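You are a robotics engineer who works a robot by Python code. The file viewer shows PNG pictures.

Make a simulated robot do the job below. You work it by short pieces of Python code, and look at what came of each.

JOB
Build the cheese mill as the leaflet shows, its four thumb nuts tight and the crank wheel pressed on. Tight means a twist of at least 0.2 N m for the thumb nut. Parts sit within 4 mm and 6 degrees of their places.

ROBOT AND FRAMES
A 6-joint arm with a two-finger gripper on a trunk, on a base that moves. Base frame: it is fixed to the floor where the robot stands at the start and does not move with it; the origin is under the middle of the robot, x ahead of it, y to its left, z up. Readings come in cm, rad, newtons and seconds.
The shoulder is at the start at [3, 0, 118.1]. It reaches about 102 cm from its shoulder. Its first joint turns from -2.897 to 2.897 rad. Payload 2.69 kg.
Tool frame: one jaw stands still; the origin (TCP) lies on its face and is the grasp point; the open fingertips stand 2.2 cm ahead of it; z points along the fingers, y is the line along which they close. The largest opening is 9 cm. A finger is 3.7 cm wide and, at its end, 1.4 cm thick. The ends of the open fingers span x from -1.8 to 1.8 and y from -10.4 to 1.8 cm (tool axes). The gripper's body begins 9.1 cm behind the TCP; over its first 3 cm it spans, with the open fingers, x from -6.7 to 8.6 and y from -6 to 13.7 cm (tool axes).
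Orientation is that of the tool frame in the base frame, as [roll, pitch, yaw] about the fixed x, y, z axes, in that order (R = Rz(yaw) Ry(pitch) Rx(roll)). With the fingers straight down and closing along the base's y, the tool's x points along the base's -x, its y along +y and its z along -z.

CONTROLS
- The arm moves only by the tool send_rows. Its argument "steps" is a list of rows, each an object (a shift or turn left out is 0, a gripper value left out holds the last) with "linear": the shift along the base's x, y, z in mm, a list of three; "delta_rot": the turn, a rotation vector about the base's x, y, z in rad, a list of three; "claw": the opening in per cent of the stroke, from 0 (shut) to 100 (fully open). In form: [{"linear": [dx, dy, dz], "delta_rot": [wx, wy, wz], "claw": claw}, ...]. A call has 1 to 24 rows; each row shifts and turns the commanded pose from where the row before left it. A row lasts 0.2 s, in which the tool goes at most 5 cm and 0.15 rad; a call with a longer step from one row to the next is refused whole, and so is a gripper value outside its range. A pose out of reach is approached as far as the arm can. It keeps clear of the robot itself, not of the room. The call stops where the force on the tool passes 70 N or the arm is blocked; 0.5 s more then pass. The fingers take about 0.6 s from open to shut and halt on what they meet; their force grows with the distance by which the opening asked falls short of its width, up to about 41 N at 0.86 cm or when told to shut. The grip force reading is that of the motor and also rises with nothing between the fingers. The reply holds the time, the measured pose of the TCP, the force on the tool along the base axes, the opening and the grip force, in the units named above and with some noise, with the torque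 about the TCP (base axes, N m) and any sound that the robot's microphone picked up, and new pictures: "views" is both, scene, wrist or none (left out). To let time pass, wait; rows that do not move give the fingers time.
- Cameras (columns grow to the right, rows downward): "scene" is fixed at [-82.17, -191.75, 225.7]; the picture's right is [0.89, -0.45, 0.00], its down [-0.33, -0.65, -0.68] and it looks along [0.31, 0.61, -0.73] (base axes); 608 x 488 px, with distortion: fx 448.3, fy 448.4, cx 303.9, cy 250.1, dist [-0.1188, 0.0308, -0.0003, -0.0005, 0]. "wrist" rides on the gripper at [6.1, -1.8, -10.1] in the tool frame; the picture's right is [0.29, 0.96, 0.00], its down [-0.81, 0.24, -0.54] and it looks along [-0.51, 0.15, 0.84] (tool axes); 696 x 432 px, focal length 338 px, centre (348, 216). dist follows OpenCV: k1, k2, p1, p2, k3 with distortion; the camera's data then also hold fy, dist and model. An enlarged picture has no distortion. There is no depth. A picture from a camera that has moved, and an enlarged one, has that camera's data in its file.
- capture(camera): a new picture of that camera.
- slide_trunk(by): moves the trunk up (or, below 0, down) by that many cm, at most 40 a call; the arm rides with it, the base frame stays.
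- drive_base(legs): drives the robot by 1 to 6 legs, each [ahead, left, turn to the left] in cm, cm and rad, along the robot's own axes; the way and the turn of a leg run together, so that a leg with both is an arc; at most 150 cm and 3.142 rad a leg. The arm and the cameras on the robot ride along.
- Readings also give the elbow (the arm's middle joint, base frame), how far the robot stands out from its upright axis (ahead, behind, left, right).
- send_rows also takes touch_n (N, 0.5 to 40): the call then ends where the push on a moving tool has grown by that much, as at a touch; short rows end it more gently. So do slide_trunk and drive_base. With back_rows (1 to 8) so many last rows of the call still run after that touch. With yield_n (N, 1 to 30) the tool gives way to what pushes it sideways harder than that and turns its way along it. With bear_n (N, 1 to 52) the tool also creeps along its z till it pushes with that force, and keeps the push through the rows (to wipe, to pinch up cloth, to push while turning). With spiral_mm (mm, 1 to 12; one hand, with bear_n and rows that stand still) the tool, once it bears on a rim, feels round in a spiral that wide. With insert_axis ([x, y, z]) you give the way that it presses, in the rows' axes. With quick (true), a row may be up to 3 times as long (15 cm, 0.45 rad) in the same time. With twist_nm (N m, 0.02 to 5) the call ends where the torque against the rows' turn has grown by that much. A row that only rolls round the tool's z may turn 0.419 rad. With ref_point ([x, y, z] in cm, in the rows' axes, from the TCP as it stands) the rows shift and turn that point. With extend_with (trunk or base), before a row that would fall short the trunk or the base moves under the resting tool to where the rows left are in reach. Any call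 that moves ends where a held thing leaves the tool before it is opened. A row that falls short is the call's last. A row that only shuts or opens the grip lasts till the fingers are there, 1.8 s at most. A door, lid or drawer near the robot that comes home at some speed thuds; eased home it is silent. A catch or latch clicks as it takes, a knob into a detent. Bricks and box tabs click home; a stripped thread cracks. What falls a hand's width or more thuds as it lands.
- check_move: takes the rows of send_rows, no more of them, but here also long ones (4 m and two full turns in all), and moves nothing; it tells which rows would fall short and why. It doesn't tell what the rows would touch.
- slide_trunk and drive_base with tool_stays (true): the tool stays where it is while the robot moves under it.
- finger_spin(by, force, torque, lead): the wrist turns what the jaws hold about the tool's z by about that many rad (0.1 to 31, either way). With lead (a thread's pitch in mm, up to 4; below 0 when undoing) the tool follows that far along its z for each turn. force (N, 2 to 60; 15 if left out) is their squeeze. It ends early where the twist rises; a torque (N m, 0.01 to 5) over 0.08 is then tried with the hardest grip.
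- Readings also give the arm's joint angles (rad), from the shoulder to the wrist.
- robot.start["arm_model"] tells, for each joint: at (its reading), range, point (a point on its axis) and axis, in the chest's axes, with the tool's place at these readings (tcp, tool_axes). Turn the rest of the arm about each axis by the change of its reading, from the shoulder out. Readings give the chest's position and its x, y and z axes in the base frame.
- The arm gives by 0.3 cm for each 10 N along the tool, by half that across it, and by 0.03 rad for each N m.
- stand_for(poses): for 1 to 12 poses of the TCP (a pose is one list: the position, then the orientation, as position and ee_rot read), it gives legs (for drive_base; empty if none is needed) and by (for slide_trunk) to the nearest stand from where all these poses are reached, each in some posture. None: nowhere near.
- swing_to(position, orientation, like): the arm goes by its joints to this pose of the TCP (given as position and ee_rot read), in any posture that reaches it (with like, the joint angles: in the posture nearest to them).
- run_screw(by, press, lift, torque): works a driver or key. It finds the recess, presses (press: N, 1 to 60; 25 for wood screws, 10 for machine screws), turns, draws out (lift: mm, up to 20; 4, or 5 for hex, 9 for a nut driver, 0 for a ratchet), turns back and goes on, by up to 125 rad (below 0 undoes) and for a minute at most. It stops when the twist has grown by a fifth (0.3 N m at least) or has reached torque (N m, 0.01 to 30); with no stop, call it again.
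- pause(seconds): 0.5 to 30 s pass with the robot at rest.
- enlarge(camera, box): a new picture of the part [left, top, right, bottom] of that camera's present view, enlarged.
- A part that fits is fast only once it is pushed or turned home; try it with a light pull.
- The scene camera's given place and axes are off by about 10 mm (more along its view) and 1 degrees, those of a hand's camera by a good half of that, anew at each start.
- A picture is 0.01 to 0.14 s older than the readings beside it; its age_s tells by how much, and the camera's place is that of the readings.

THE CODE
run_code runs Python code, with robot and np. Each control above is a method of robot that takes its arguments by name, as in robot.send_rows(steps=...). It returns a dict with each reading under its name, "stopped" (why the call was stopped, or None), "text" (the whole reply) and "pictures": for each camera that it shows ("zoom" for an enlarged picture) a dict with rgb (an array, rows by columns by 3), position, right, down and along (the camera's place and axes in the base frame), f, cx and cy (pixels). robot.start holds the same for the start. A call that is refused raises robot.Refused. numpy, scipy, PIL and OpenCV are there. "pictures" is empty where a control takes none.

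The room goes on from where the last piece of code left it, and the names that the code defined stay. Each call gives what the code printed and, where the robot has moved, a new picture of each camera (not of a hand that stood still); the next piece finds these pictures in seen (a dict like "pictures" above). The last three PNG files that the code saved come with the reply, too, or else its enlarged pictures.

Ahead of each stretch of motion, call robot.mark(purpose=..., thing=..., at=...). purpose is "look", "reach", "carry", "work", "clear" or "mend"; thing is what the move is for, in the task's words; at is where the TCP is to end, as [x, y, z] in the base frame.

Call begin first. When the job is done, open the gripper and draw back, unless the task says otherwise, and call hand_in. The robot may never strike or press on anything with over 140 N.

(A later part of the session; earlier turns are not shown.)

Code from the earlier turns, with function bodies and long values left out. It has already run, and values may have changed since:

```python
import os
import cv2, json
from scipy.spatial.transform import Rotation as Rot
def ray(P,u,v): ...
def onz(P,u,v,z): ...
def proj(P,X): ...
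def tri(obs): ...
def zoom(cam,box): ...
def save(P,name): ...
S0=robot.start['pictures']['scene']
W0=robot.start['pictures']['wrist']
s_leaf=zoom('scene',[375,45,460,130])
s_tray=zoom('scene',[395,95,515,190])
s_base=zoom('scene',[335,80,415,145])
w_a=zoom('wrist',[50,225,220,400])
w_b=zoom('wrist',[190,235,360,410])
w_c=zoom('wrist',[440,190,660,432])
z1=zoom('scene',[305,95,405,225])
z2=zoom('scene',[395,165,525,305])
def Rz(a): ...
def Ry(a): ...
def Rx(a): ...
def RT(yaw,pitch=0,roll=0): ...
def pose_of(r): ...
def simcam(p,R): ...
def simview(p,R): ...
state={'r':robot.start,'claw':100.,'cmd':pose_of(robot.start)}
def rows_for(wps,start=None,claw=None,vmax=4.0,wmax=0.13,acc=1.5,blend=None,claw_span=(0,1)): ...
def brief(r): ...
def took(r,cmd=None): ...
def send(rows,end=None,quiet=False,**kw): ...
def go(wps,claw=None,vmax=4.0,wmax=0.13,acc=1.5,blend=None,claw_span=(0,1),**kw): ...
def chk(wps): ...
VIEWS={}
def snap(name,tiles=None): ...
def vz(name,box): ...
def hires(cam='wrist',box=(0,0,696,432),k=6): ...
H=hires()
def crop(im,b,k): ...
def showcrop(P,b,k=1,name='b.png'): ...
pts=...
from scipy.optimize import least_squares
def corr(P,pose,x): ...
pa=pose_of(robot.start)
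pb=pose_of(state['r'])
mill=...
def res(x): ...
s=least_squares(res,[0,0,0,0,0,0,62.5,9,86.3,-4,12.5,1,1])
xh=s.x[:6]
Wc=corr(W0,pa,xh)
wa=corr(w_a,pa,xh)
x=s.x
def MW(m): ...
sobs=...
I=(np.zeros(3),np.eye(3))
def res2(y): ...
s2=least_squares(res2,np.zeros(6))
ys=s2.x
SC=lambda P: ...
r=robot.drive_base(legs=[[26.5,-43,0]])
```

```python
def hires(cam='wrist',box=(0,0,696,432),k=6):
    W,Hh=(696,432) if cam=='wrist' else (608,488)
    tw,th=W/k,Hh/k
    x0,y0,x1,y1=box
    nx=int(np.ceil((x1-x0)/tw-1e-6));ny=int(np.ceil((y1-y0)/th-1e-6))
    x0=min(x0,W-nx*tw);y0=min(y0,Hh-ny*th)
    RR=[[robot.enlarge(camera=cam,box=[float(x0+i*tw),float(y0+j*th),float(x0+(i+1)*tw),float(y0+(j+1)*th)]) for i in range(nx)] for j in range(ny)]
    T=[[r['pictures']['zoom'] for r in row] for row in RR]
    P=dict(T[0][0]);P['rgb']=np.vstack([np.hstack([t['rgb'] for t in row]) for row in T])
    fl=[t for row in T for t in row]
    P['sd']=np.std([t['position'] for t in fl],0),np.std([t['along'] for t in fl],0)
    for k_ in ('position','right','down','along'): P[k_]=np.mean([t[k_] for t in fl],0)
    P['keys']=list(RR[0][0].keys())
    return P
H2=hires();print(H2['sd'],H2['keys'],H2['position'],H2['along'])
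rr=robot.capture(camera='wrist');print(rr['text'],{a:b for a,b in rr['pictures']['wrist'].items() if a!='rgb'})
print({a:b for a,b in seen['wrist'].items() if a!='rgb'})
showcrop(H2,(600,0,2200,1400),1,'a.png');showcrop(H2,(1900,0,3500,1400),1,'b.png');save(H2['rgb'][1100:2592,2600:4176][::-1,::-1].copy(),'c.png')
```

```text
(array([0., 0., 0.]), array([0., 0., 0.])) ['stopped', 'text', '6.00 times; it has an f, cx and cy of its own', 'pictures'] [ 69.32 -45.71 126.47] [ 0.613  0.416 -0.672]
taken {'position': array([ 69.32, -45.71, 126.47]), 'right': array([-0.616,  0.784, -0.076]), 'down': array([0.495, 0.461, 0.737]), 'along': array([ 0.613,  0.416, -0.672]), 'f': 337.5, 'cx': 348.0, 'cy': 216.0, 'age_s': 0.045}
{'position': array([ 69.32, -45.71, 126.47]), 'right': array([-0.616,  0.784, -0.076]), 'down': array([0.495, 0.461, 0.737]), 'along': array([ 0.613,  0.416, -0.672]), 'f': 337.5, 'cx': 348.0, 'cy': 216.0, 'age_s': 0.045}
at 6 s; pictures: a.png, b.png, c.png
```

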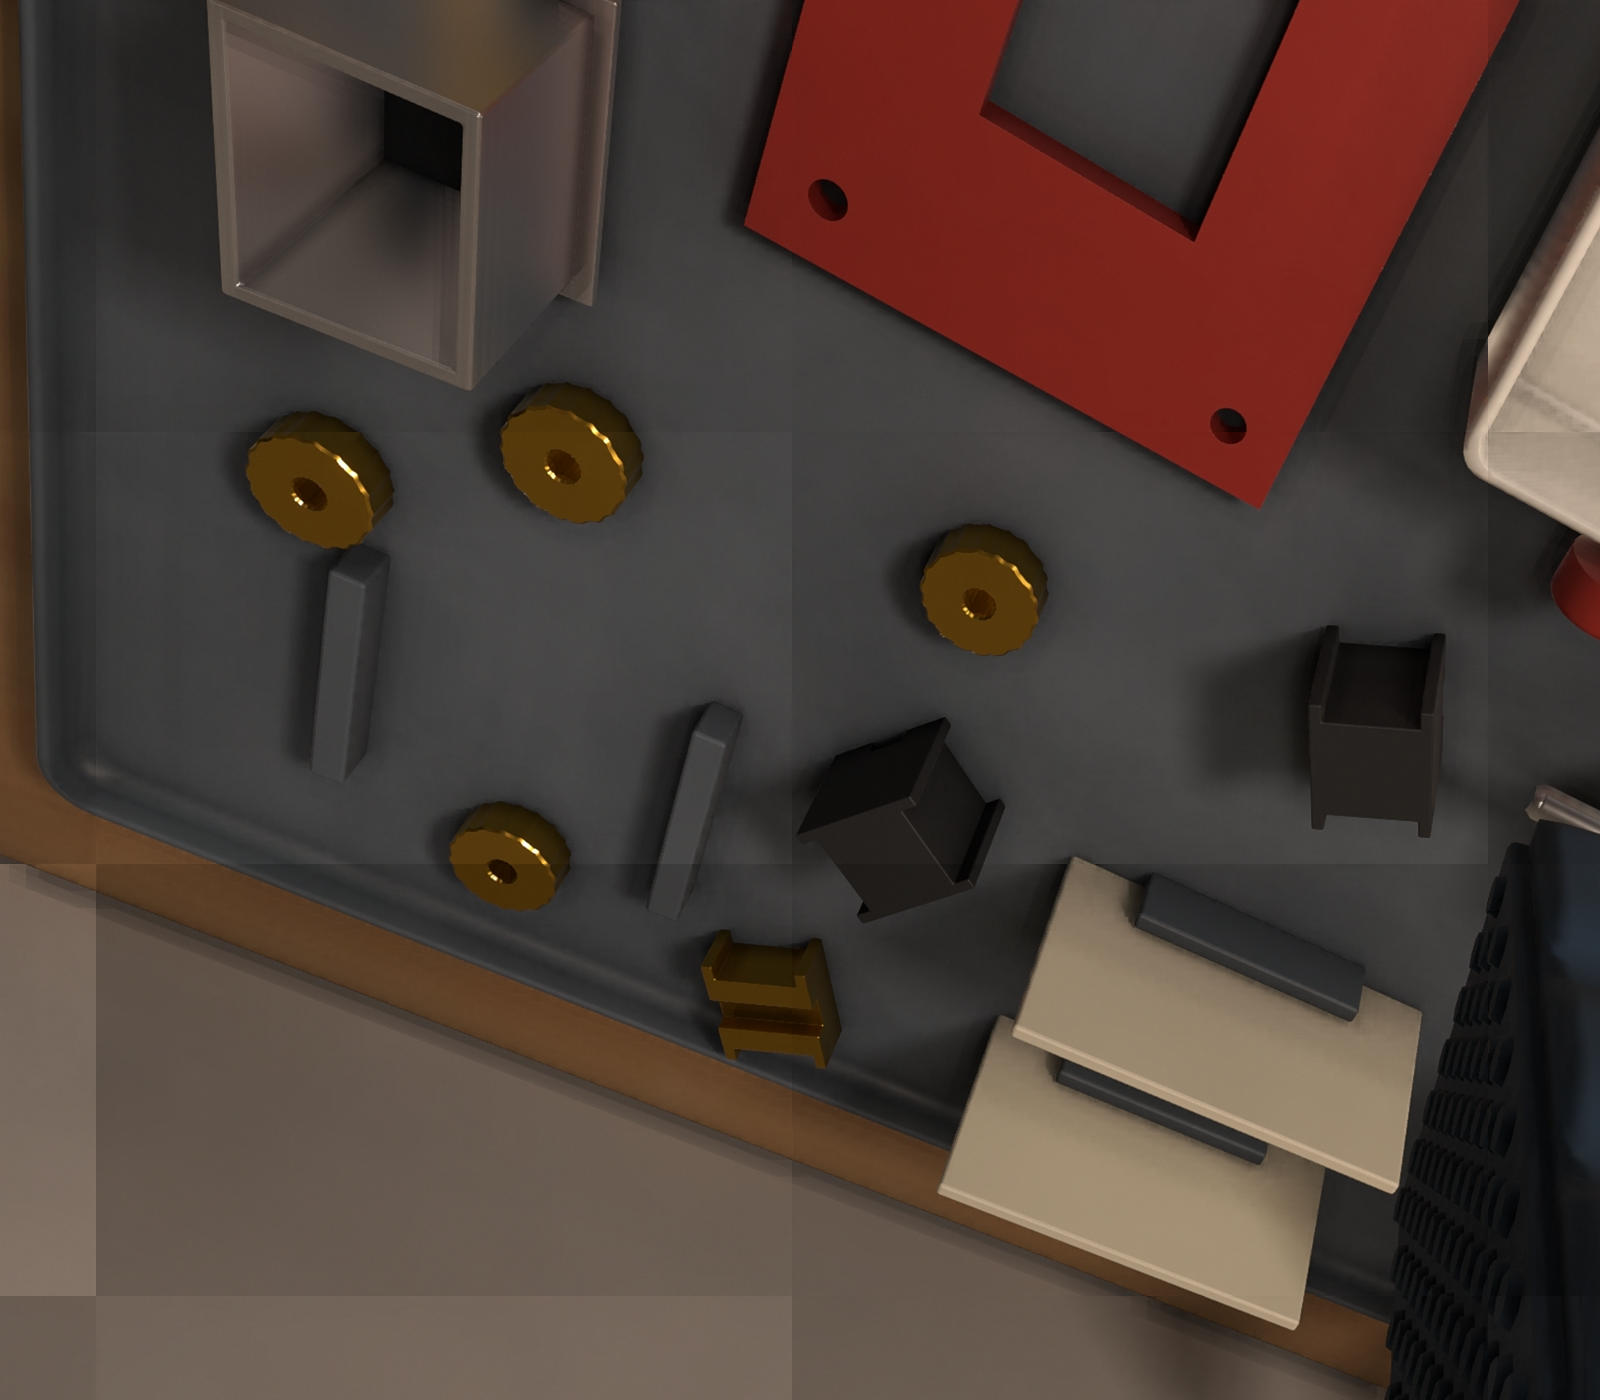

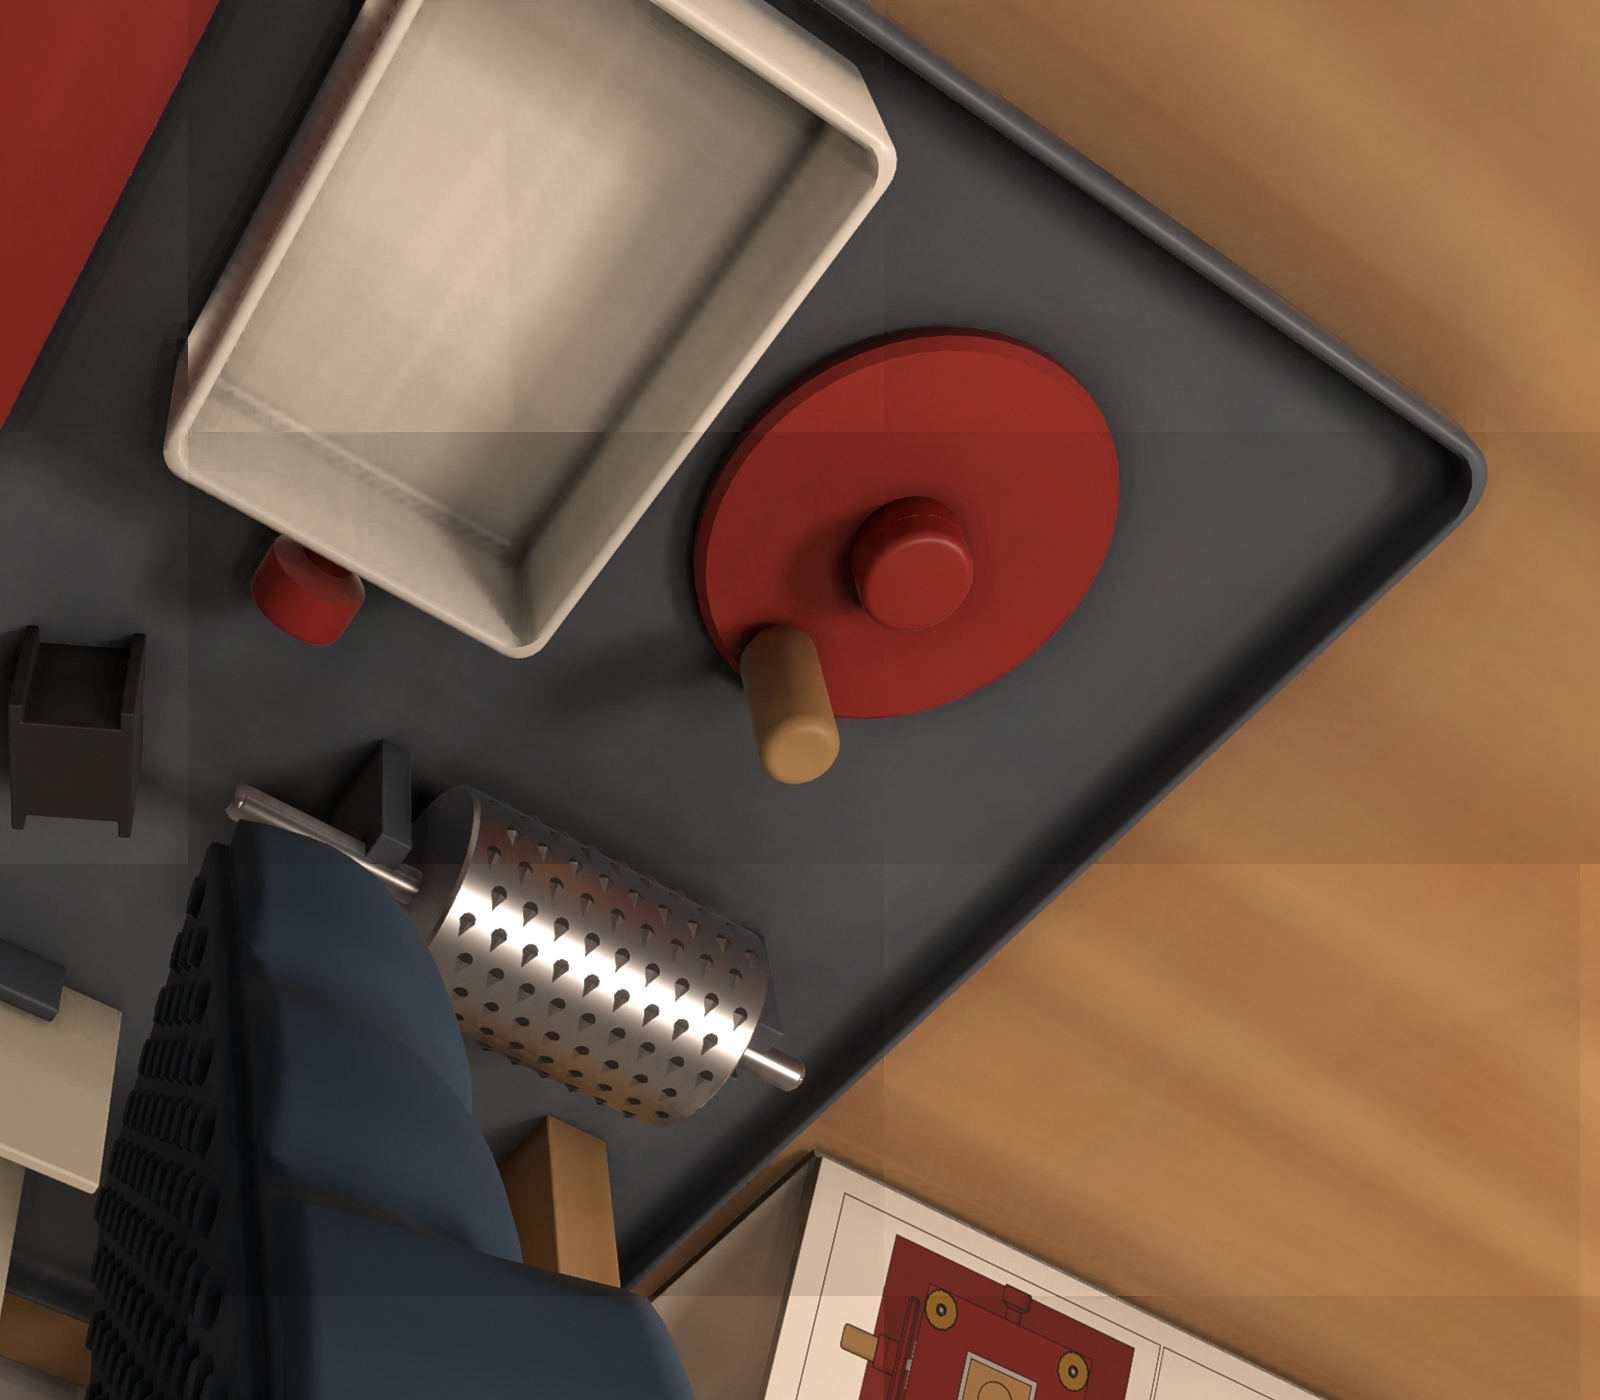

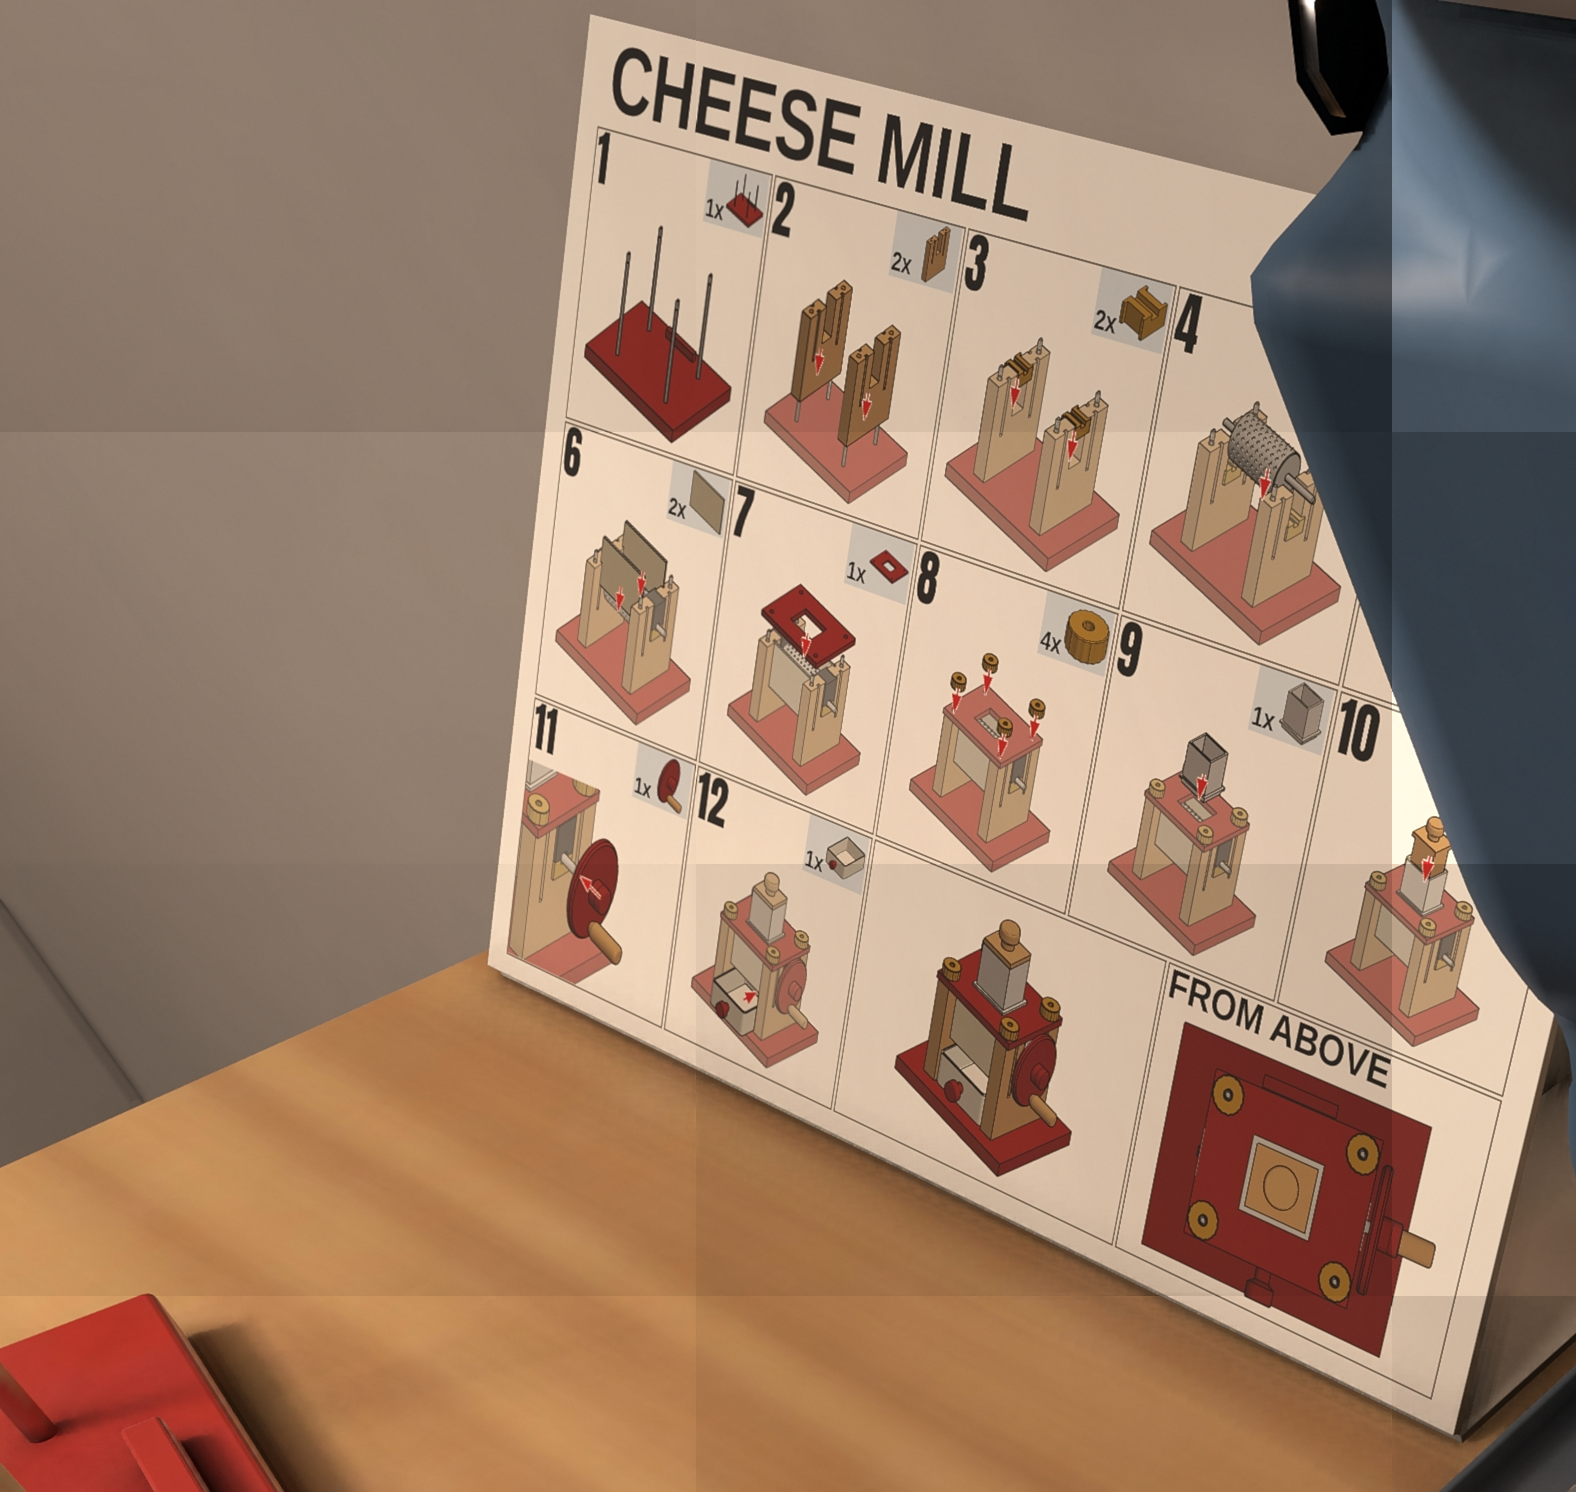

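```python
import pickle
os.makedirs('v',exist_ok=True)
def keep(name,P,r=None):
    r=r or state['r'];Q={k:v for k,v in P.items() if k!='rgb'};Q['pose']=pose_of(r);Q['name']=name;Q['w']=r['grip_width']
    np.save('v/'+name+'.npy',P['rgb']);V[name]=Q;return Q
def img(name): return np.load('v/'+name+'.npy',mmap_mode='r')
V={}
keep('leaf1',H,VIEWS['leaf1']['r']);keep('tray1',H2)
for n,P in (('wa',w_a),('wb',w_b),('wc',w_c),('w0',W0)): keep(n,P,robot.start)
def drawbox(im,P,p,R,lo,hi,c,k=1,th=1):
    C=np.array([[x,y,z] for x in (lo[0],hi[0]) for y in (lo[1],hi[1]) for z in (lo[2],hi[2])]);uv=proj(P,p+C@R.T)*k
    for i in range(8):
        for j in (1,2,4):
            if i<i^j: cv2.line(im,tuple(np.round(uv[i]*16).astype(int)),tuple(np.round(uv[i^j]*16).astype(int)),c,th,cv2.LINE_AA,4)
def handpic(sz,pose):
    im=cv2.resize(sz['rgb'],None,fx=2,fy=2,interpolation=cv2.INTER_CUBIC);im=np.clip(im*1.5,0,255).astype(np.uint8)
    drawbox(im,SC(sz),*pose,(-6.7,-6,-12.1),(8.6,13.7,-9.1),(255,255,0),2)
    drawbox(im,SC(sz),*pose,(-1.8,0,-9),(1.8,1.8,2.2),(0,255,0),2)
    drawbox(im,SC(sz),*pose,(-1.8,-10.4,0),(1.8,-9,2.2),(0,255,255),2)
    return im
sz=zoom('scene',[410,40,495,120]);save(handpic(sz,pose_of(state['r'])),'a.png')
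save(handpic(s_leaf,pa),'b.png')
```

```text
at 6 s; pictures: a.png, b.png
```

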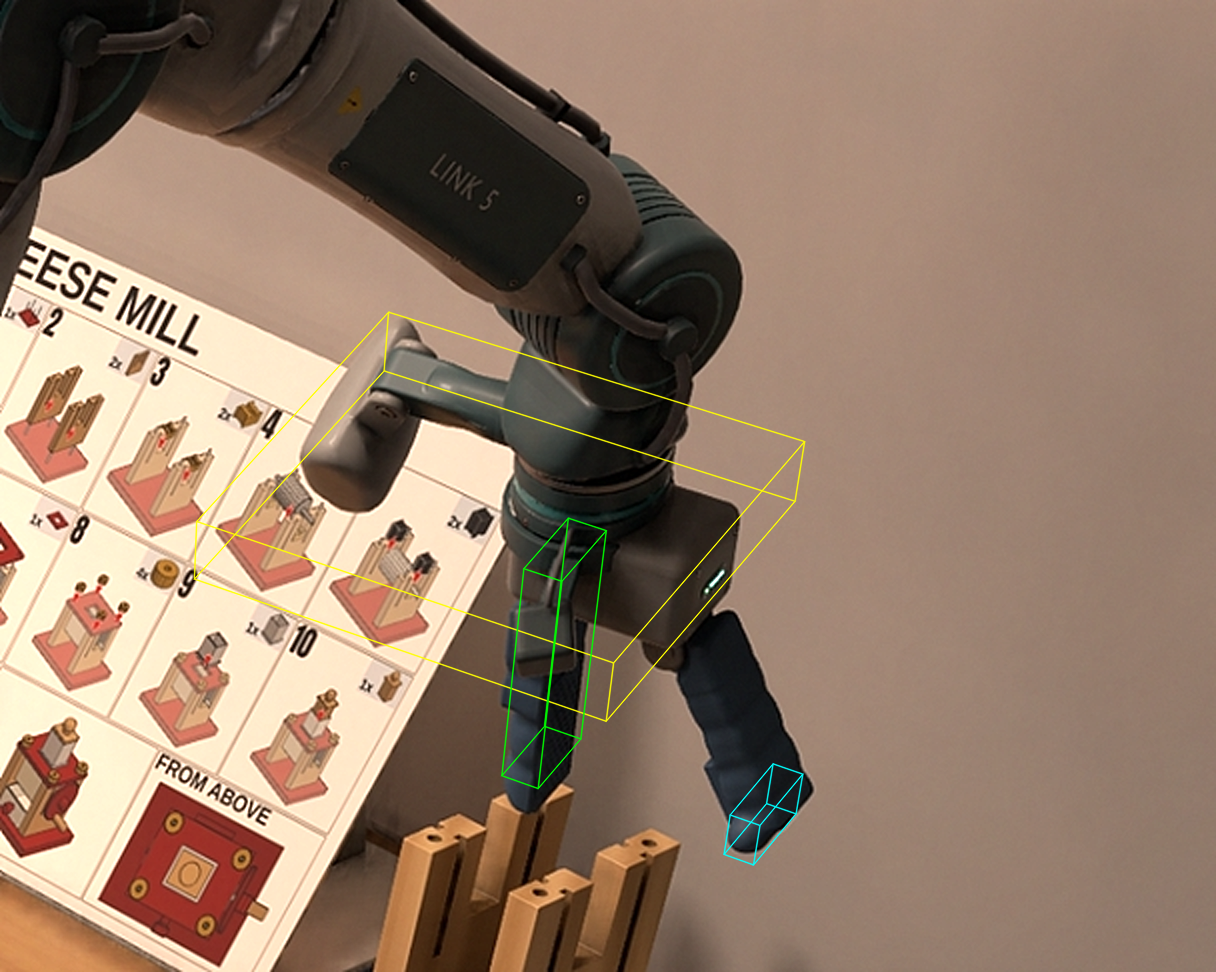

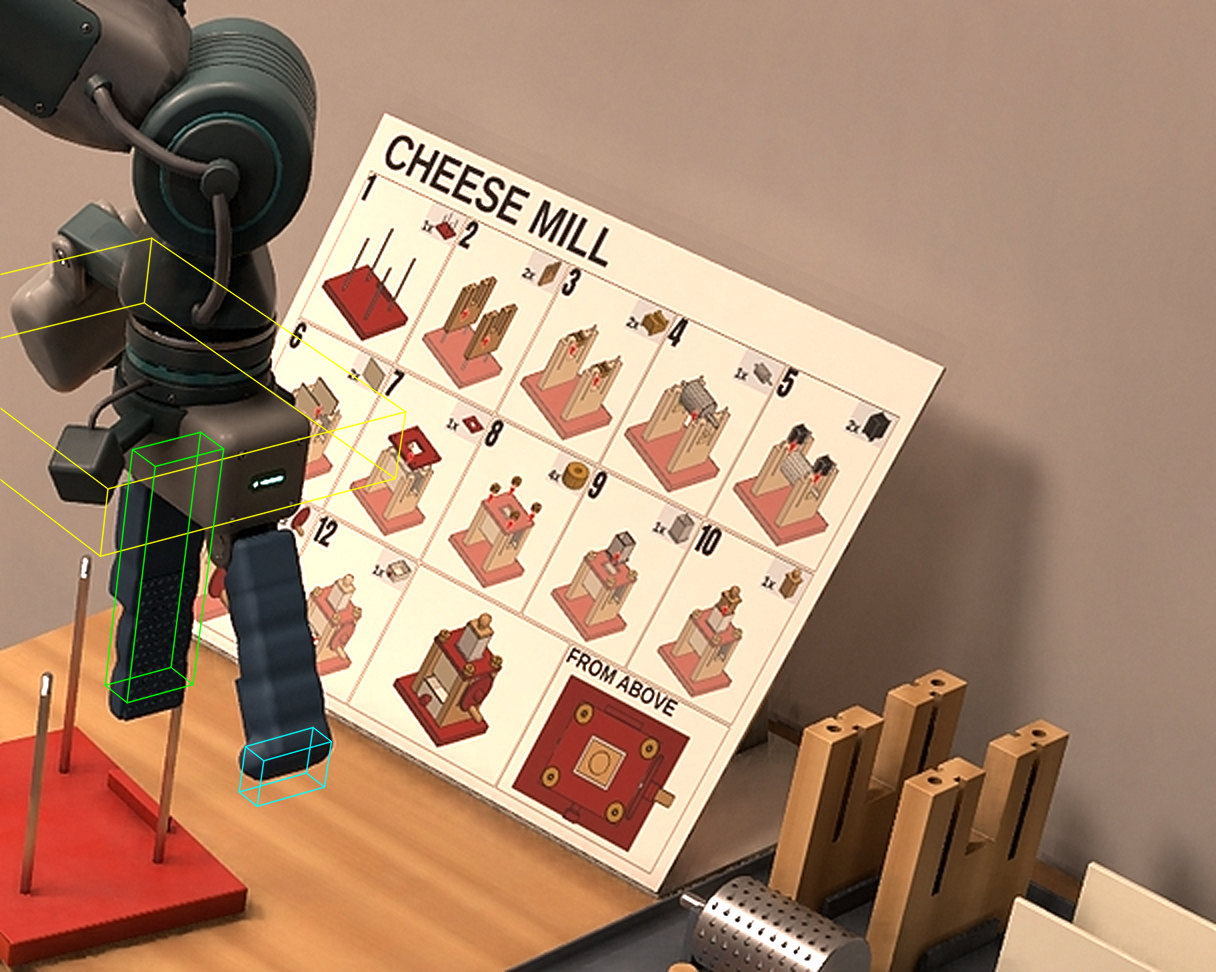

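```python
OBS={}   # point name -> {view:(u,v)}
def ob(view,off=(0,0),k=1,**kw):
    for n,(u,v) in kw.items(): OBS.setdefault(n,{})[view]=(off[0]+u/k,off[1]+v/k)
HE={'x':np.r_[xh,0.],'dp':{}}
def camof(name,x=None,dp=None):
    Q=V[name] if isinstance(name,str) else name
    x=HE['x'] if x is None else x
    if dp is None: dp=HE['dp'].get(Q.get('posekey',Q.get('name')),np.zeros(6))
    p,R=Q['pose'];R=Rot.from_rotvec(dp[3:]).as_matrix()@R;p=p+dp[:3]
    C=R@Rot.from_rotvec(x[:3]).as_matrix()@CR0
    return dict(position=p+R@(Ct0+x[3:6]),right=C[:,0],down=C[:,1],along=C[:,2],f=Q['f']*(1+x[6]),cx=Q['cx']-0.5,cy=Q['cy']-0.5)
# nominal mount from the readings
for n in ('leaf1','tray1','w0'):
    p,R=V[n]['pose'];print(R.T@(V[n]['position']-p),Rot.from_matrix(R.T@np.c_[V[n]['right'],V[n]['down'],V[n]['along']]).as_rotvec())
for n in ('wa','wb','wc'): V[n]['posekey']='w0'
```

```text
[  6.025  -1.789 -10.079] [-0.485 -0.36   1.244]
[  6.066  -1.903 -10.107] [-0.486 -0.36   1.242]
[  6.023  -1.754 -10.101] [-0.488 -0.363  1.243]
at 6 s; pictures: none, as the robot has not moved
```

```python
for i in range(3):
    r=robot.pause(seconds=0.5);c=robot.capture(camera='wrist')['pictures']['wrist'];p,R=pose_of(r)
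    print(r['position'],r['ee_rot'],r['joint angles'],r['chest position'],c['position'],np.round(c['along'],4).tolist(),np.round(c['right'],4).tolist(),R.T@(c['position']-p))
took(r)
```

```text
[76.78, -40.78, 118.47] [3.14, 0.277, -2.761] [0.009, 0.075, 0.0, 2.065, 0.155, 0.749, -0.487] [26.91, -43.04, 118.05] [ 69.37 -45.57 126.34] [0.6149, 0.4137, -0.6713] [-0.6134, 0.7859, -0.0778] [ 6.177 -1.679 -9.941]
[76.78, -40.77, 118.47] [3.14, 0.277, -2.761] [0.009, 0.075, 0.0, 2.065, 0.155, 0.749, -0.487] [26.91, -43.04, 118.05] [ 69.37 -45.56 126.34] [0.615, 0.4137, -0.6713] [-0.6135, 0.7858, -0.0778] [ 6.177 -1.679 -9.941]
[76.78, -40.77, 118.47] [3.14, 0.277, -2.761] [0.009, 0.075, 0.0, 2.065, 0.155, 0.749, -0.487] [26.91, -43.04, 118.05] [ 69.37 -45.56 126.34] [0.615, 0.4137, -0.6713] [-0.6135, 0.7858, -0.0778] [ 6.177 -1.679 -9.941]
at 8 s; pictures: scene, wrist
```

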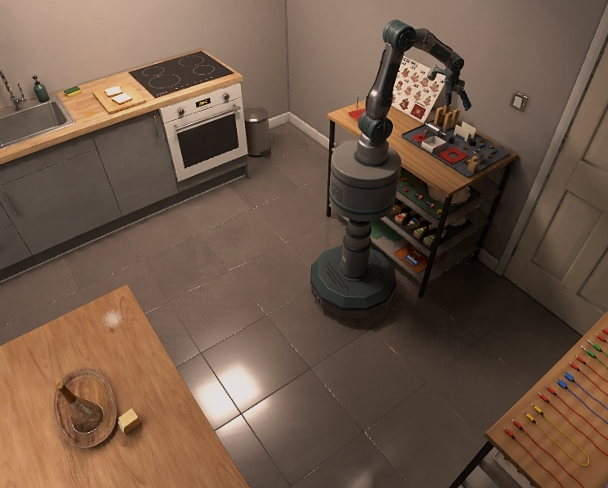

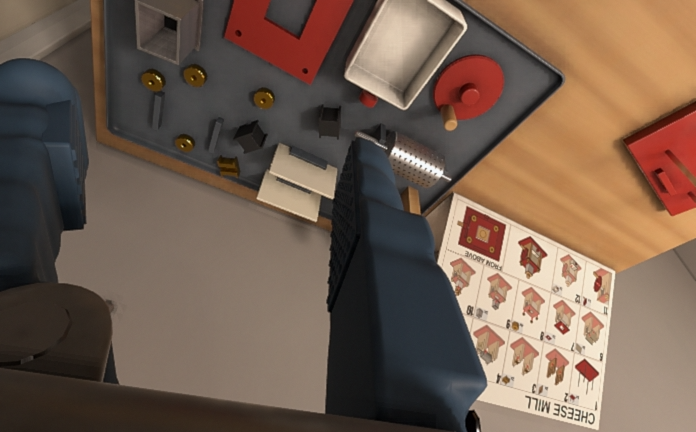

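```python
H3=hires();keep('tray2',H3)
sift=cv2.SIFT_create(6000,contrastThreshold=0.02)
def gray(n): return cv2.cvtColor(np.array(img(n)),cv2.COLOR_RGB2GRAY)
g1,g2=gray('tray1'),gray('tray2')
pts_=cv2.goodFeaturesToTrack(g1,200,0.05,60)
p2,st,er=cv2.calcOpticalFlowPyrLK(g1,g2,pts_,None,winSize=(41,41))
dd=(p2-pts_)[:,0];pp=pts_[:,0]
for lo,hi in [((600,0),(1500,1000)),((1500,0),(2400,800)),((2400,0),(3500,1100)),((2700,1200),(3700,2500)),((3700,500),(4176,1400))]:
    m=(pp>lo).all(1)&(pp<hi).all(1);print(lo,m.sum(),np.median(dd[m],0))
Xs=np.array([[100,-50,86],[90,-35,86],[78,-25,86],[92,5,95],[66,0,86]])
print(proj(H3,Xs)-proj(H2,Xs))
print(proj(camof('tray2'),Xs)-proj(camof('tray1'),Xs))
```

```text
(600, 0) 9 [1.833 0.213]
(1500, 0) 4 [ 2.654 -0.035]
(2400, 0) 10 [3.382 0.384]
(2700, 1200) 118 [3.775 1.334]
(3700, 500) 1 [5.734 0.277]
[[-1.476 -1.491]
 [ 0.833 -2.847]
 [ 4.325 -5.149]
 [ 7.843  0.571]
 [14.168 -5.358]]
Traceback (most recent call last):
  File "code22", line 13, in <module>
    print(proj(camof('tray2'),Xs)-proj(camof('tray1'),Xs))
               ~~~~~^^^^^^^^^
  File "code20", line 11, in camof
    C=R@Rot.from_rotvec(x[:3]).as_matrix()@CR0
                                           ^^^
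NameError: name 'CR0' is not defined
at 8 s; pictures: 140_zoom.png, 141_zoom.png, 142_zoom.png
```

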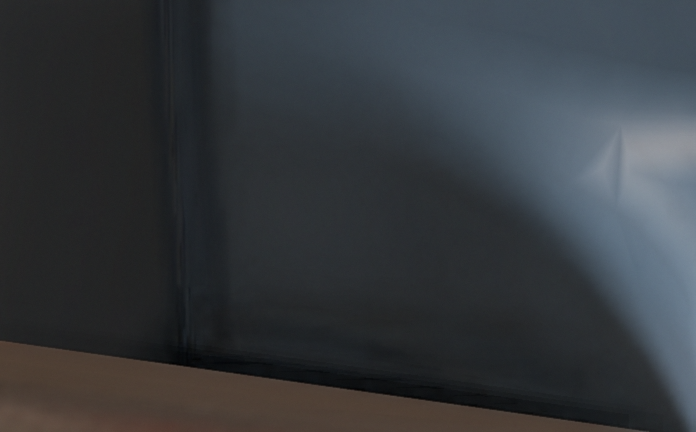

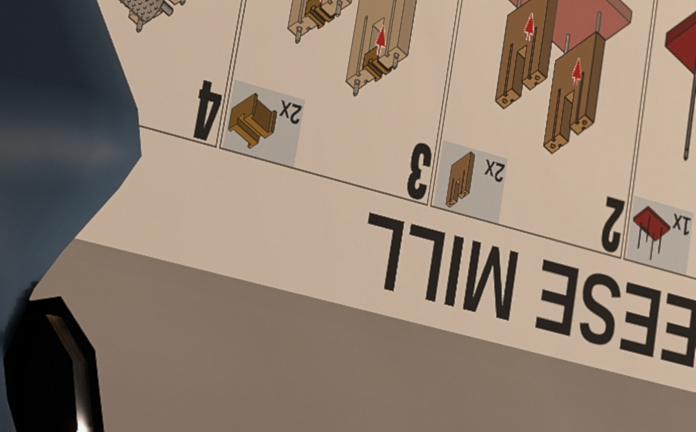

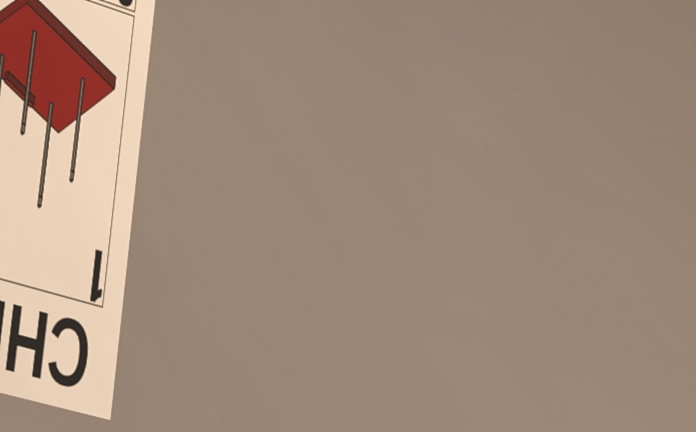

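```python
from scipy.sparse import lil_matrix
Ct0=np.array([6.08,-1.78,-10.07]);CR0=Rot.from_rotvec([-0.4863,-0.361,1.243]).as_matrix()
def fuse(Q):
    p,R=Q['pose'];C=np.c_[Q['right'],Q['down'],Q['along']];R2=Rot.from_matrix(C).as_matrix()@CR0.T
    Rm=Rot.from_matrix(np.array([R,R2])).mean().as_matrix()
    Q['read']=(p,R);Q['pose']=((p+Q['position']-Rm@Ct0)/2,Rm)
for n in V: fuse(V[n])
def keep(name,P,r=None):
    r=r or state['r'];Q={k:v for k,v in P.items() if k!='rgb'};Q['pose']=pose_of(r);Q['name']=name;Q['w']=r['grip_width'];Q['cmd']=state['cmd'];Q['q']=r['joint angles']
    fuse(Q);np.save('v/'+name+'.npy',P['rgb']);V[name]=Q;return Q
def cam(name):
    P=camof(name);P['rgb']=img(name);return P
def triv(o): return tri([(camof(v),*uv) for v,uv in o.items()])
PT={}
def BA(sp=0.06,sr=0.0015,extra=None,verbose=True,spx=1.5):
    names=[n for n,o in OBS.items() if len({V[v].get('posekey',v) for v in o})>1]
    keys=sorted({V[v].get('posekey',v) for n in names for v in OBS[n]})
    ki={k:i for i,k in enumerate(keys)};byv={}
    for i,n in enumerate(names):
        for v,uv in OBS[n].items(): byv.setdefault(v,[]).append((i,*uv))
    byv={v:np.array(a) for v,a in byv.items()}
    X0=np.array([triv(OBS[n])[0] for n in names]);nk=len(keys);o=7+6*nk
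    x0=np.r_[HE['x'],np.concatenate([HE['dp'].get(k,np.zeros(6)) for k in keys]),X0.ravel()]
    def f(x):
        out=[];Xp=x[o:].reshape(-1,3)
        for v,a in byv.items():
            j=7+6*ki[V[v].get('posekey',v)]
            out.append(((proj(camof(v,x[:7],x[j:j+6]),Xp[a[:,0].astype(int)])-a[:,1:])/(spx*max(V[v]['f']/2025,0.5))).ravel())
        out.append(x[:7]/[.02,.02,.02,.6,.6,.6,.002])
        out.append((x[7:o].reshape(-1,6)/[sp,sp,sp,sr,sr,sr]).ravel())
        if extra: out.append(extra(x[:7]))
        return np.concatenate(out)
    m=len(f(x0));S=lil_matrix((m,len(x0)),dtype=int);r0=0
    for v,a in byv.items():
        j=7+6*ki[V[v].get('posekey',v)]
        for i in a[:,0].astype(int):
            S[r0:r0+2,:7]=1;S[r0:r0+2,j:j+6]=1;S[r0:r0+2,o+3*i:o+3*i+3]=1;r0+=2
    for i in range(o): S[r0+i,i]=1
    S[r0+o:,:7]=1
    from scipy.optimize._numdiff import approx_derivative,group_columns
    G=group_columns(S);x=x0.copy();nob=r0
    for it in range(12):
        r=f(x);J=approx_derivative(f,x,method='2-point',abs_step=1e-6,sparsity=(S,G))
        w=np.ones(m);e=np.repeat(np.hypot(r[:nob:2],r[1:nob:2]),2);w[:nob]=1/np.sqrt(1+(e/2)**2) if it>1 else 1/np.sqrt(1+(e/10)**2)
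        Jw=J.multiply(w[:,None]).tocsr();A=(Jw.T@Jw).toarray()+1e-9*np.eye(len(x));x=x-np.linalg.solve(A,Jw.T@(r*w))
    sd=np.sqrt(np.diag(np.linalg.inv(A)));HE['x']=x[:7];HE['sd']=sd[:7]
    for k,i in ki.items(): HE['dp'][k]=x[7+6*i:13+6*i]
    for i,n in enumerate(names): PT[n]=x[o+3*i:o+3*i+3]
    r=f(x)
    if verbose:
        print('HE rot deg',np.degrees(x[:3]),'+-',np.degrees(sd[:3]),'t',x[3:6],'+-',sd[3:6],'f',x[6]);r0=0
        for v,a in byv.items():
            e=np.hypot(*r[r0:r0+2*len(a)].reshape(-1,2).T);r0+=2*len(a);dp=HE['dp'][V[v].get('posekey',v)]
            print(v,len(a),'med %.2f'%np.median(e),dp[:3],dp[3:]*1000,[(names[int(a[i,0])],round(e[i],1)) for i in np.where(e>3.5)[0]][:6])
        if extra: print('extra',extra(x[:7]))
def leafmatch(a,b,tag,n=60):
    ka,da=sift.detectAndCompute(gray(a),None);kb,db=sift.detectAndCompute(gray(b),None)
    ms=[m for m,m2 in cv2.BFMatcher().knnMatch(da,db,k=2) if m.distance<0.75*m2.distance]
    A=np.float32([ka[m.queryIdx].pt for m in ms]);B=np.float32([kb[m.trainIdx].pt for m in ms]);mv=np.linalg.norm(A-B,axis=1)>30;A,B=A[mv],B[mv]
    Hm,inl=cv2.findHomography(A,B,cv2.RANSAC,2.0);A=A[inl[:,0]>0];print(len(ms),len(A));return Hm,A
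Hm,A=leafmatch('leaf1','tray2','L')
# refine by warping and tracking
ga=gray('leaf1');gb=cv2.warpPerspective(gray('tray2'),Hm,ga.shape[::-1],flags=cv2.WARP_INVERSE_MAP|cv2.INTER_LINEAR)
def hp(g): g=g.astype(np.float32);return np.clip(128+200*(g/(cv2.GaussianBlur(g,(0,0),15)+5)-1),0,255).astype(np.uint8)
mask=np.zeros_like(ga);cv2.fillConvexPoly(mask,cv2.convexHull(A).astype(np.int32),255)
LP=cv2.goodFeaturesToTrack(ga,60,0.05,90,mask=mask)
p2,st,er=cv2.calcOpticalFlowPyrLK(hp(ga),hp(gb),LP,LP.copy(),winSize=(31,31),maxLevel=1)
ok=(st[:,0]>0)&(np.linalg.norm(p2-LP,axis=2)[:,0]<2.5);B=cv2.perspectiveTransform(p2,Hm)[:,0];print(ok.sum())
for i in np.where(ok)[0]: OBS['L%d'%i]={'leaf1':tuple(LP[i,0]),'tray2':tuple(B[i])}
ob('leaf1',(1450,0),cFR=(494,38),cFL=(1195,724),cBR=(73,601),tFR=(491,718),tFL=(975,1098),tBR=(198,1020))
ob('wc',cFR=(337,29),cFL=(523,98),cBR=(254,154),tFR=(435.5,182.5),tFL=(555.5,218),tBR=(367,255))
ob('tray1',(600,0),n1=(979,604),n2=(502,871),n3=(563,467),n4=(309,494),h1=(828,200),h2=(1228,426),lc1=(744,224),lc2=(1260,509),pA1=(1013,1033),pA2=(1396,1191),pB1=(939,1191),pB2=(1296,1328))
ob('wa',n1=(489,257),n2=(408.5,352),n3=(378,263),n4=(326,287),h1=(409,194.5),h2=(523,204),lc1=(392,205.5),lc2=(543,215),pA1=(527,373),pA2=(656,378),pB1=(534,416),pB2=(655,421))
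for i in np.where(ok)[0][::3]:
    q=cv2.calcOpticalFlowPyrLK(g2,g1,np.float32([[B[i]]]),None,winSize=(41,41))[0][0,0];OBS['L%d'%i]['tray1']=tuple(q)
BA()
for n in PT:
    if n[0]!='L': print(n,PT[n])
Lp=np.array([PT[n] for n in PT if n[0]=='L']);c=Lp.mean(0);nrm=np.linalg.svd(Lp-c)[2][2];nrm*=np.sign(nrm[2]);print(c,nrm);LEAF=(c,nrm)
def onplane(P,u,v,c,n):
    o,d=ray(P,u,v);return o+d*((c-o)@n)/(d@n)
for u,v in [(590,15),(488,963),(1456,1437)]: print(onplane(camof('tray1'),4175-u,2591-v,c,nrm))
save(np.zeros((8,8,3),np.uint8),'a.png')
```

```text
654 220
59
HE rot deg [-0.633 -0.454  0.782] +- [0.136 0.267 0.109] t [-0.037  1.061 -0.774] +- [0.316 0.4   0.5  ] f 0.0002790000619938838
leaf1 65 med 0.04 [-0.024  0.006  0.003] [-0.453 -0.083 -0.003] []
tray2 59 med 0.04 [-0.033 -0.017 -0.02 ] [0.085 0.4   1.053] []
tray1 32 med 0.12 [0.029 0.009 0.01 ] [-0.223 -0.377 -0.805] []
wc 6 med 0.38 [0.028 0.002 0.007] [ 0.469 -0.174 -0.511] []
wa 12 med 0.36 [0.028 0.002 0.007] [ 0.469 -0.174 -0.511] []
cFR [55.183  1.326 85.916]
cFL [56.429 21.213 86.865]
cBR [69.878  0.092 86.799]
tFR [58.535  5.441 99.848]
tFL [59.439 16.627 99.835]
tBR [66.95  4.79 99.97]
n1 [ 95.583 -41.626  87.043]
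n2 [109.672 -47.68   87.454]
n3 [ 98.212 -49.958  87.321]
n4 [102.394 -54.108  87.311]
h1 [ 89.832 -47.712  87.014]
h2 [ 88.708 -39.443  86.995]
lc1 [ 91.135 -48.802  87.254]
lc2 [ 89.937 -37.932  86.709]
pA1 [101.035 -36.543  92.755]
pA2 [ 99.739 -26.722  92.388]
pB1 [106.832 -35.567  92.88 ]
pB2 [105.414 -25.896  92.7  ]
[94.945 11.866 99.695] [-0.857 -0.141  0.496]
[ 98.648  34.289 112.448]
[84.027 31.983 86.569]
[90.731 -9.433 86.379]
at 8 s; pictures: a.png
```

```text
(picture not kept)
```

```python
for n,p in dict(A_front=(226,82),A_back=(263,63),B_front=(271,105),B_back=(313,86)).items(): print(n,onz(SC(s_tray),*p,96.5))
print('B front top (wrist)',onz(camof('wb'),384,408,96.5))
robot.mark(purpose='reach',thing='side frame',at=[81,-14,112])
chk([([81,-14,112],RT(9,0))])
r=go([([81,-14,112],RT(9,0))])
Hh=hires();keep('f1',Hh);print(V['f1']['pose'][0])
save(cv2.resize(Hh['rgb'],None,fx=0.4,fy=0.4,interpolation=cv2.INTER_AREA),'a.png')
```

```text
A_front [ 95.92  -16.108  96.5  ]
A_back [102.896 -14.541  96.5  ]
B_front [ 97.122 -22.931  96.5  ]
B_back [104.536 -21.749  96.5  ]
B front top (wrist) [ 98.85  -21.583  96.5  ]
every row is in reach
t 11.1 pos [80.98, -14.25, 111.84] rot [-3.14, 0.003, -2.98] F [0.1, -1.0, -0.3] T [0.0, -0.01, 0.01] w 9.01 ff 0.2 STOP: None
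[ 80.907 -14.185 111.809]
at 11 s; pictures: scene, wrist, a.png
```

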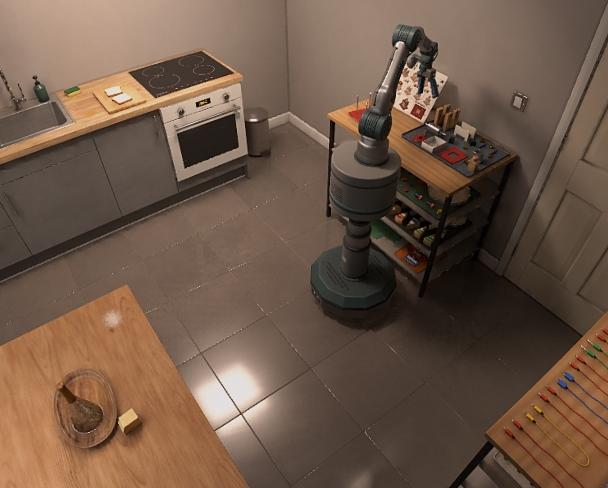

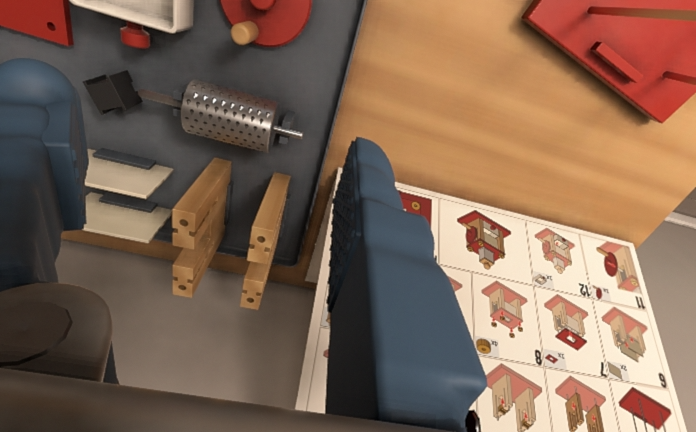

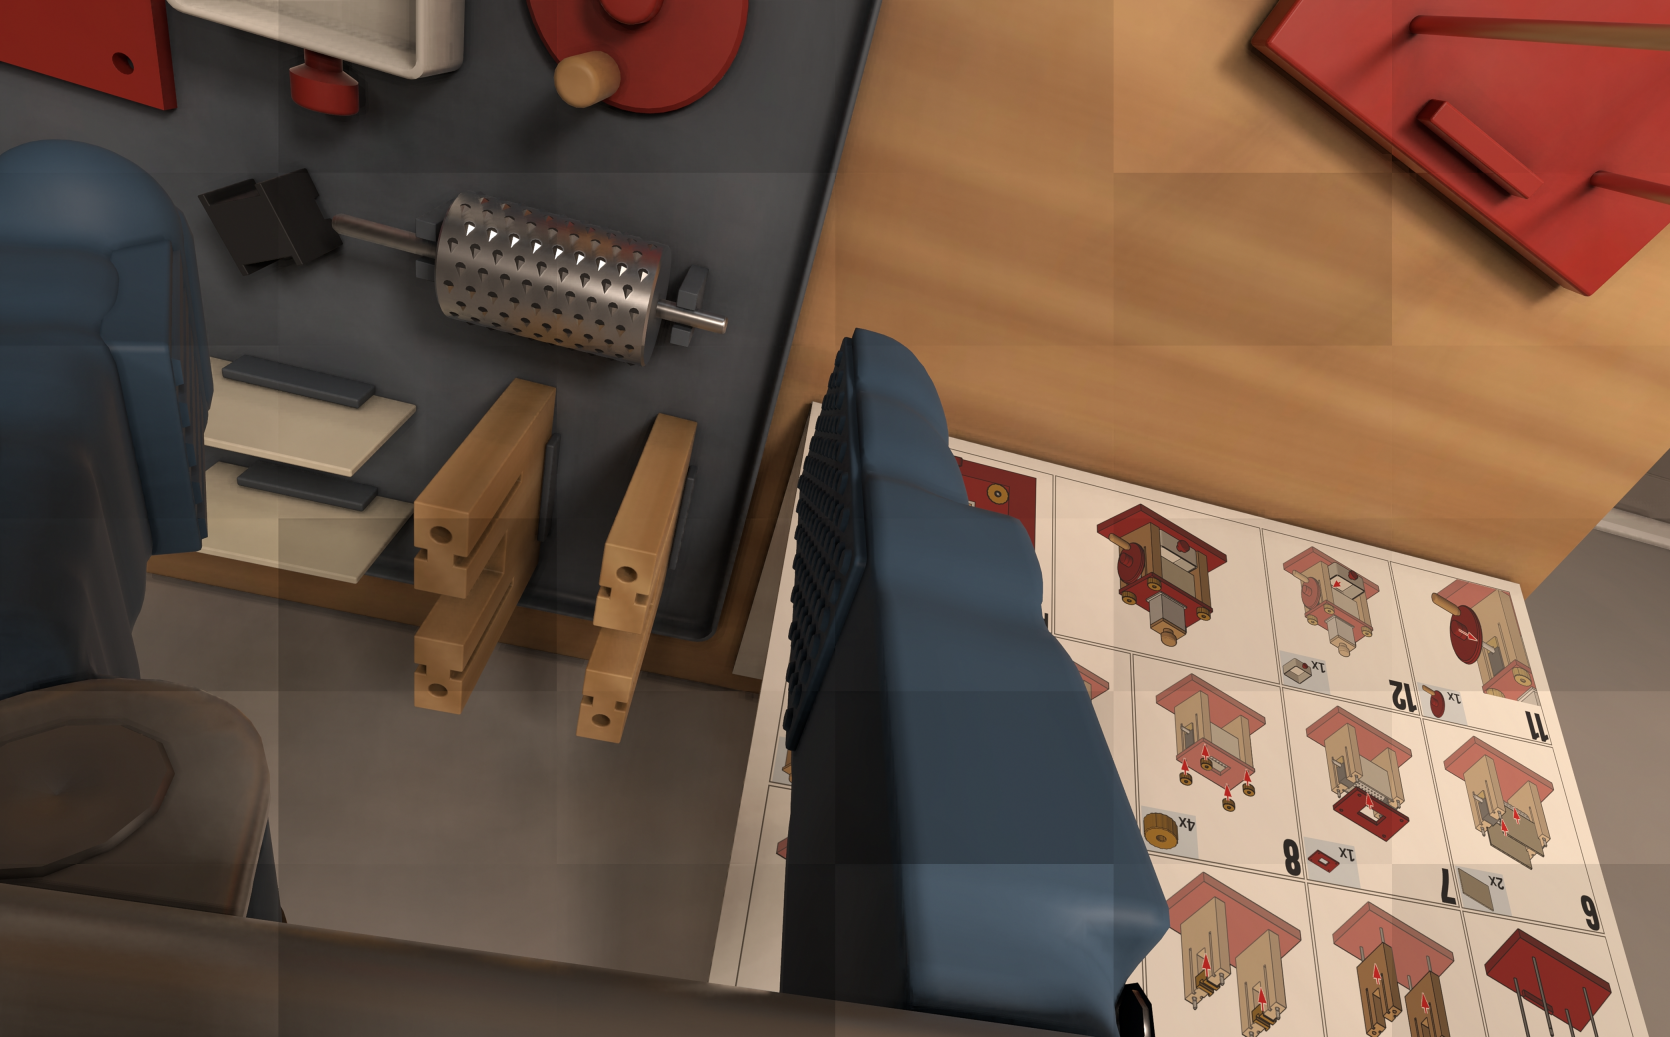

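```python
def addleaf(name,ref='leaf1'):
    c,nrm=LEAF;Pa,Pb=camof(ref),camof(name);n=0
    names=[k for k in OBS if k[0]=='L' and k[1:].isdigit() and k in PT]
    A=np.float32([OBS[k][ref] for k in names]);Xs=np.array([PT[k] for k in names]);B=proj(Pb,Xs).astype(np.float32)
    Hm,_=cv2.findHomography(A,B);ga=hp(gray(ref));gb=hp(cv2.warpPerspective(gray(name),Hm,ga.shape[::-1],flags=cv2.WARP_INVERSE_MAP|cv2.INTER_LINEAR));out=[]
    for k,a in zip(names,A):
        x,y=np.round(a).astype(int);T=ga[y-22:y+23,x-22:x+23];Sx=gb[y-52:y+53,x-52:x+53]
        if Sx.shape!=(105,105): continue
        m=cv2.matchTemplate(Sx,T,cv2.TM_CCOEFF_NORMED);j,i=np.unravel_index(m.argmax(),m.shape)
        if m.max()>0.8 and 0<i<60 and 0<j<60:
            dx=(m[j,i-1]-m[j,i+1])/(2*(m[j,i-1]-2*m[j,i]+m[j,i+1]));dy=(m[j-1,i]-m[j+1,i])/(2*(m[j-1,i]-2*m[j,i]+m[j+1,i]))
            OBS[k][name]=tuple(cv2.perspectiveTransform(np.float32([[a+[i-30+dx,j-30+dy]]]),Hm)[0,0]);n+=1
    print('leaf pts',n)
addleaf('f1')
def sc(name,b,k=1,fn='a.png',gain=1.0):
    im=crop(np.array(img(name)[b[1]:b[3],b[0]:b[2]]),(0,0,b[2]-b[0],b[3]-b[1]),k)
    if gain!=1: im=(255*(im/255.)**(1/gain)).astype(np.uint8)
    save(im,fn)
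sc('f1',(950,900,1850,1900),1.5,'a.png');sc('f1',(200,0,1900,1000),1,'b.png',1.3);sc('f1',(3076,0,4176,800),1,'c.png')
```

```text
leaf pts 27
at 11 s; pictures: a.png, b.png, c.png
```

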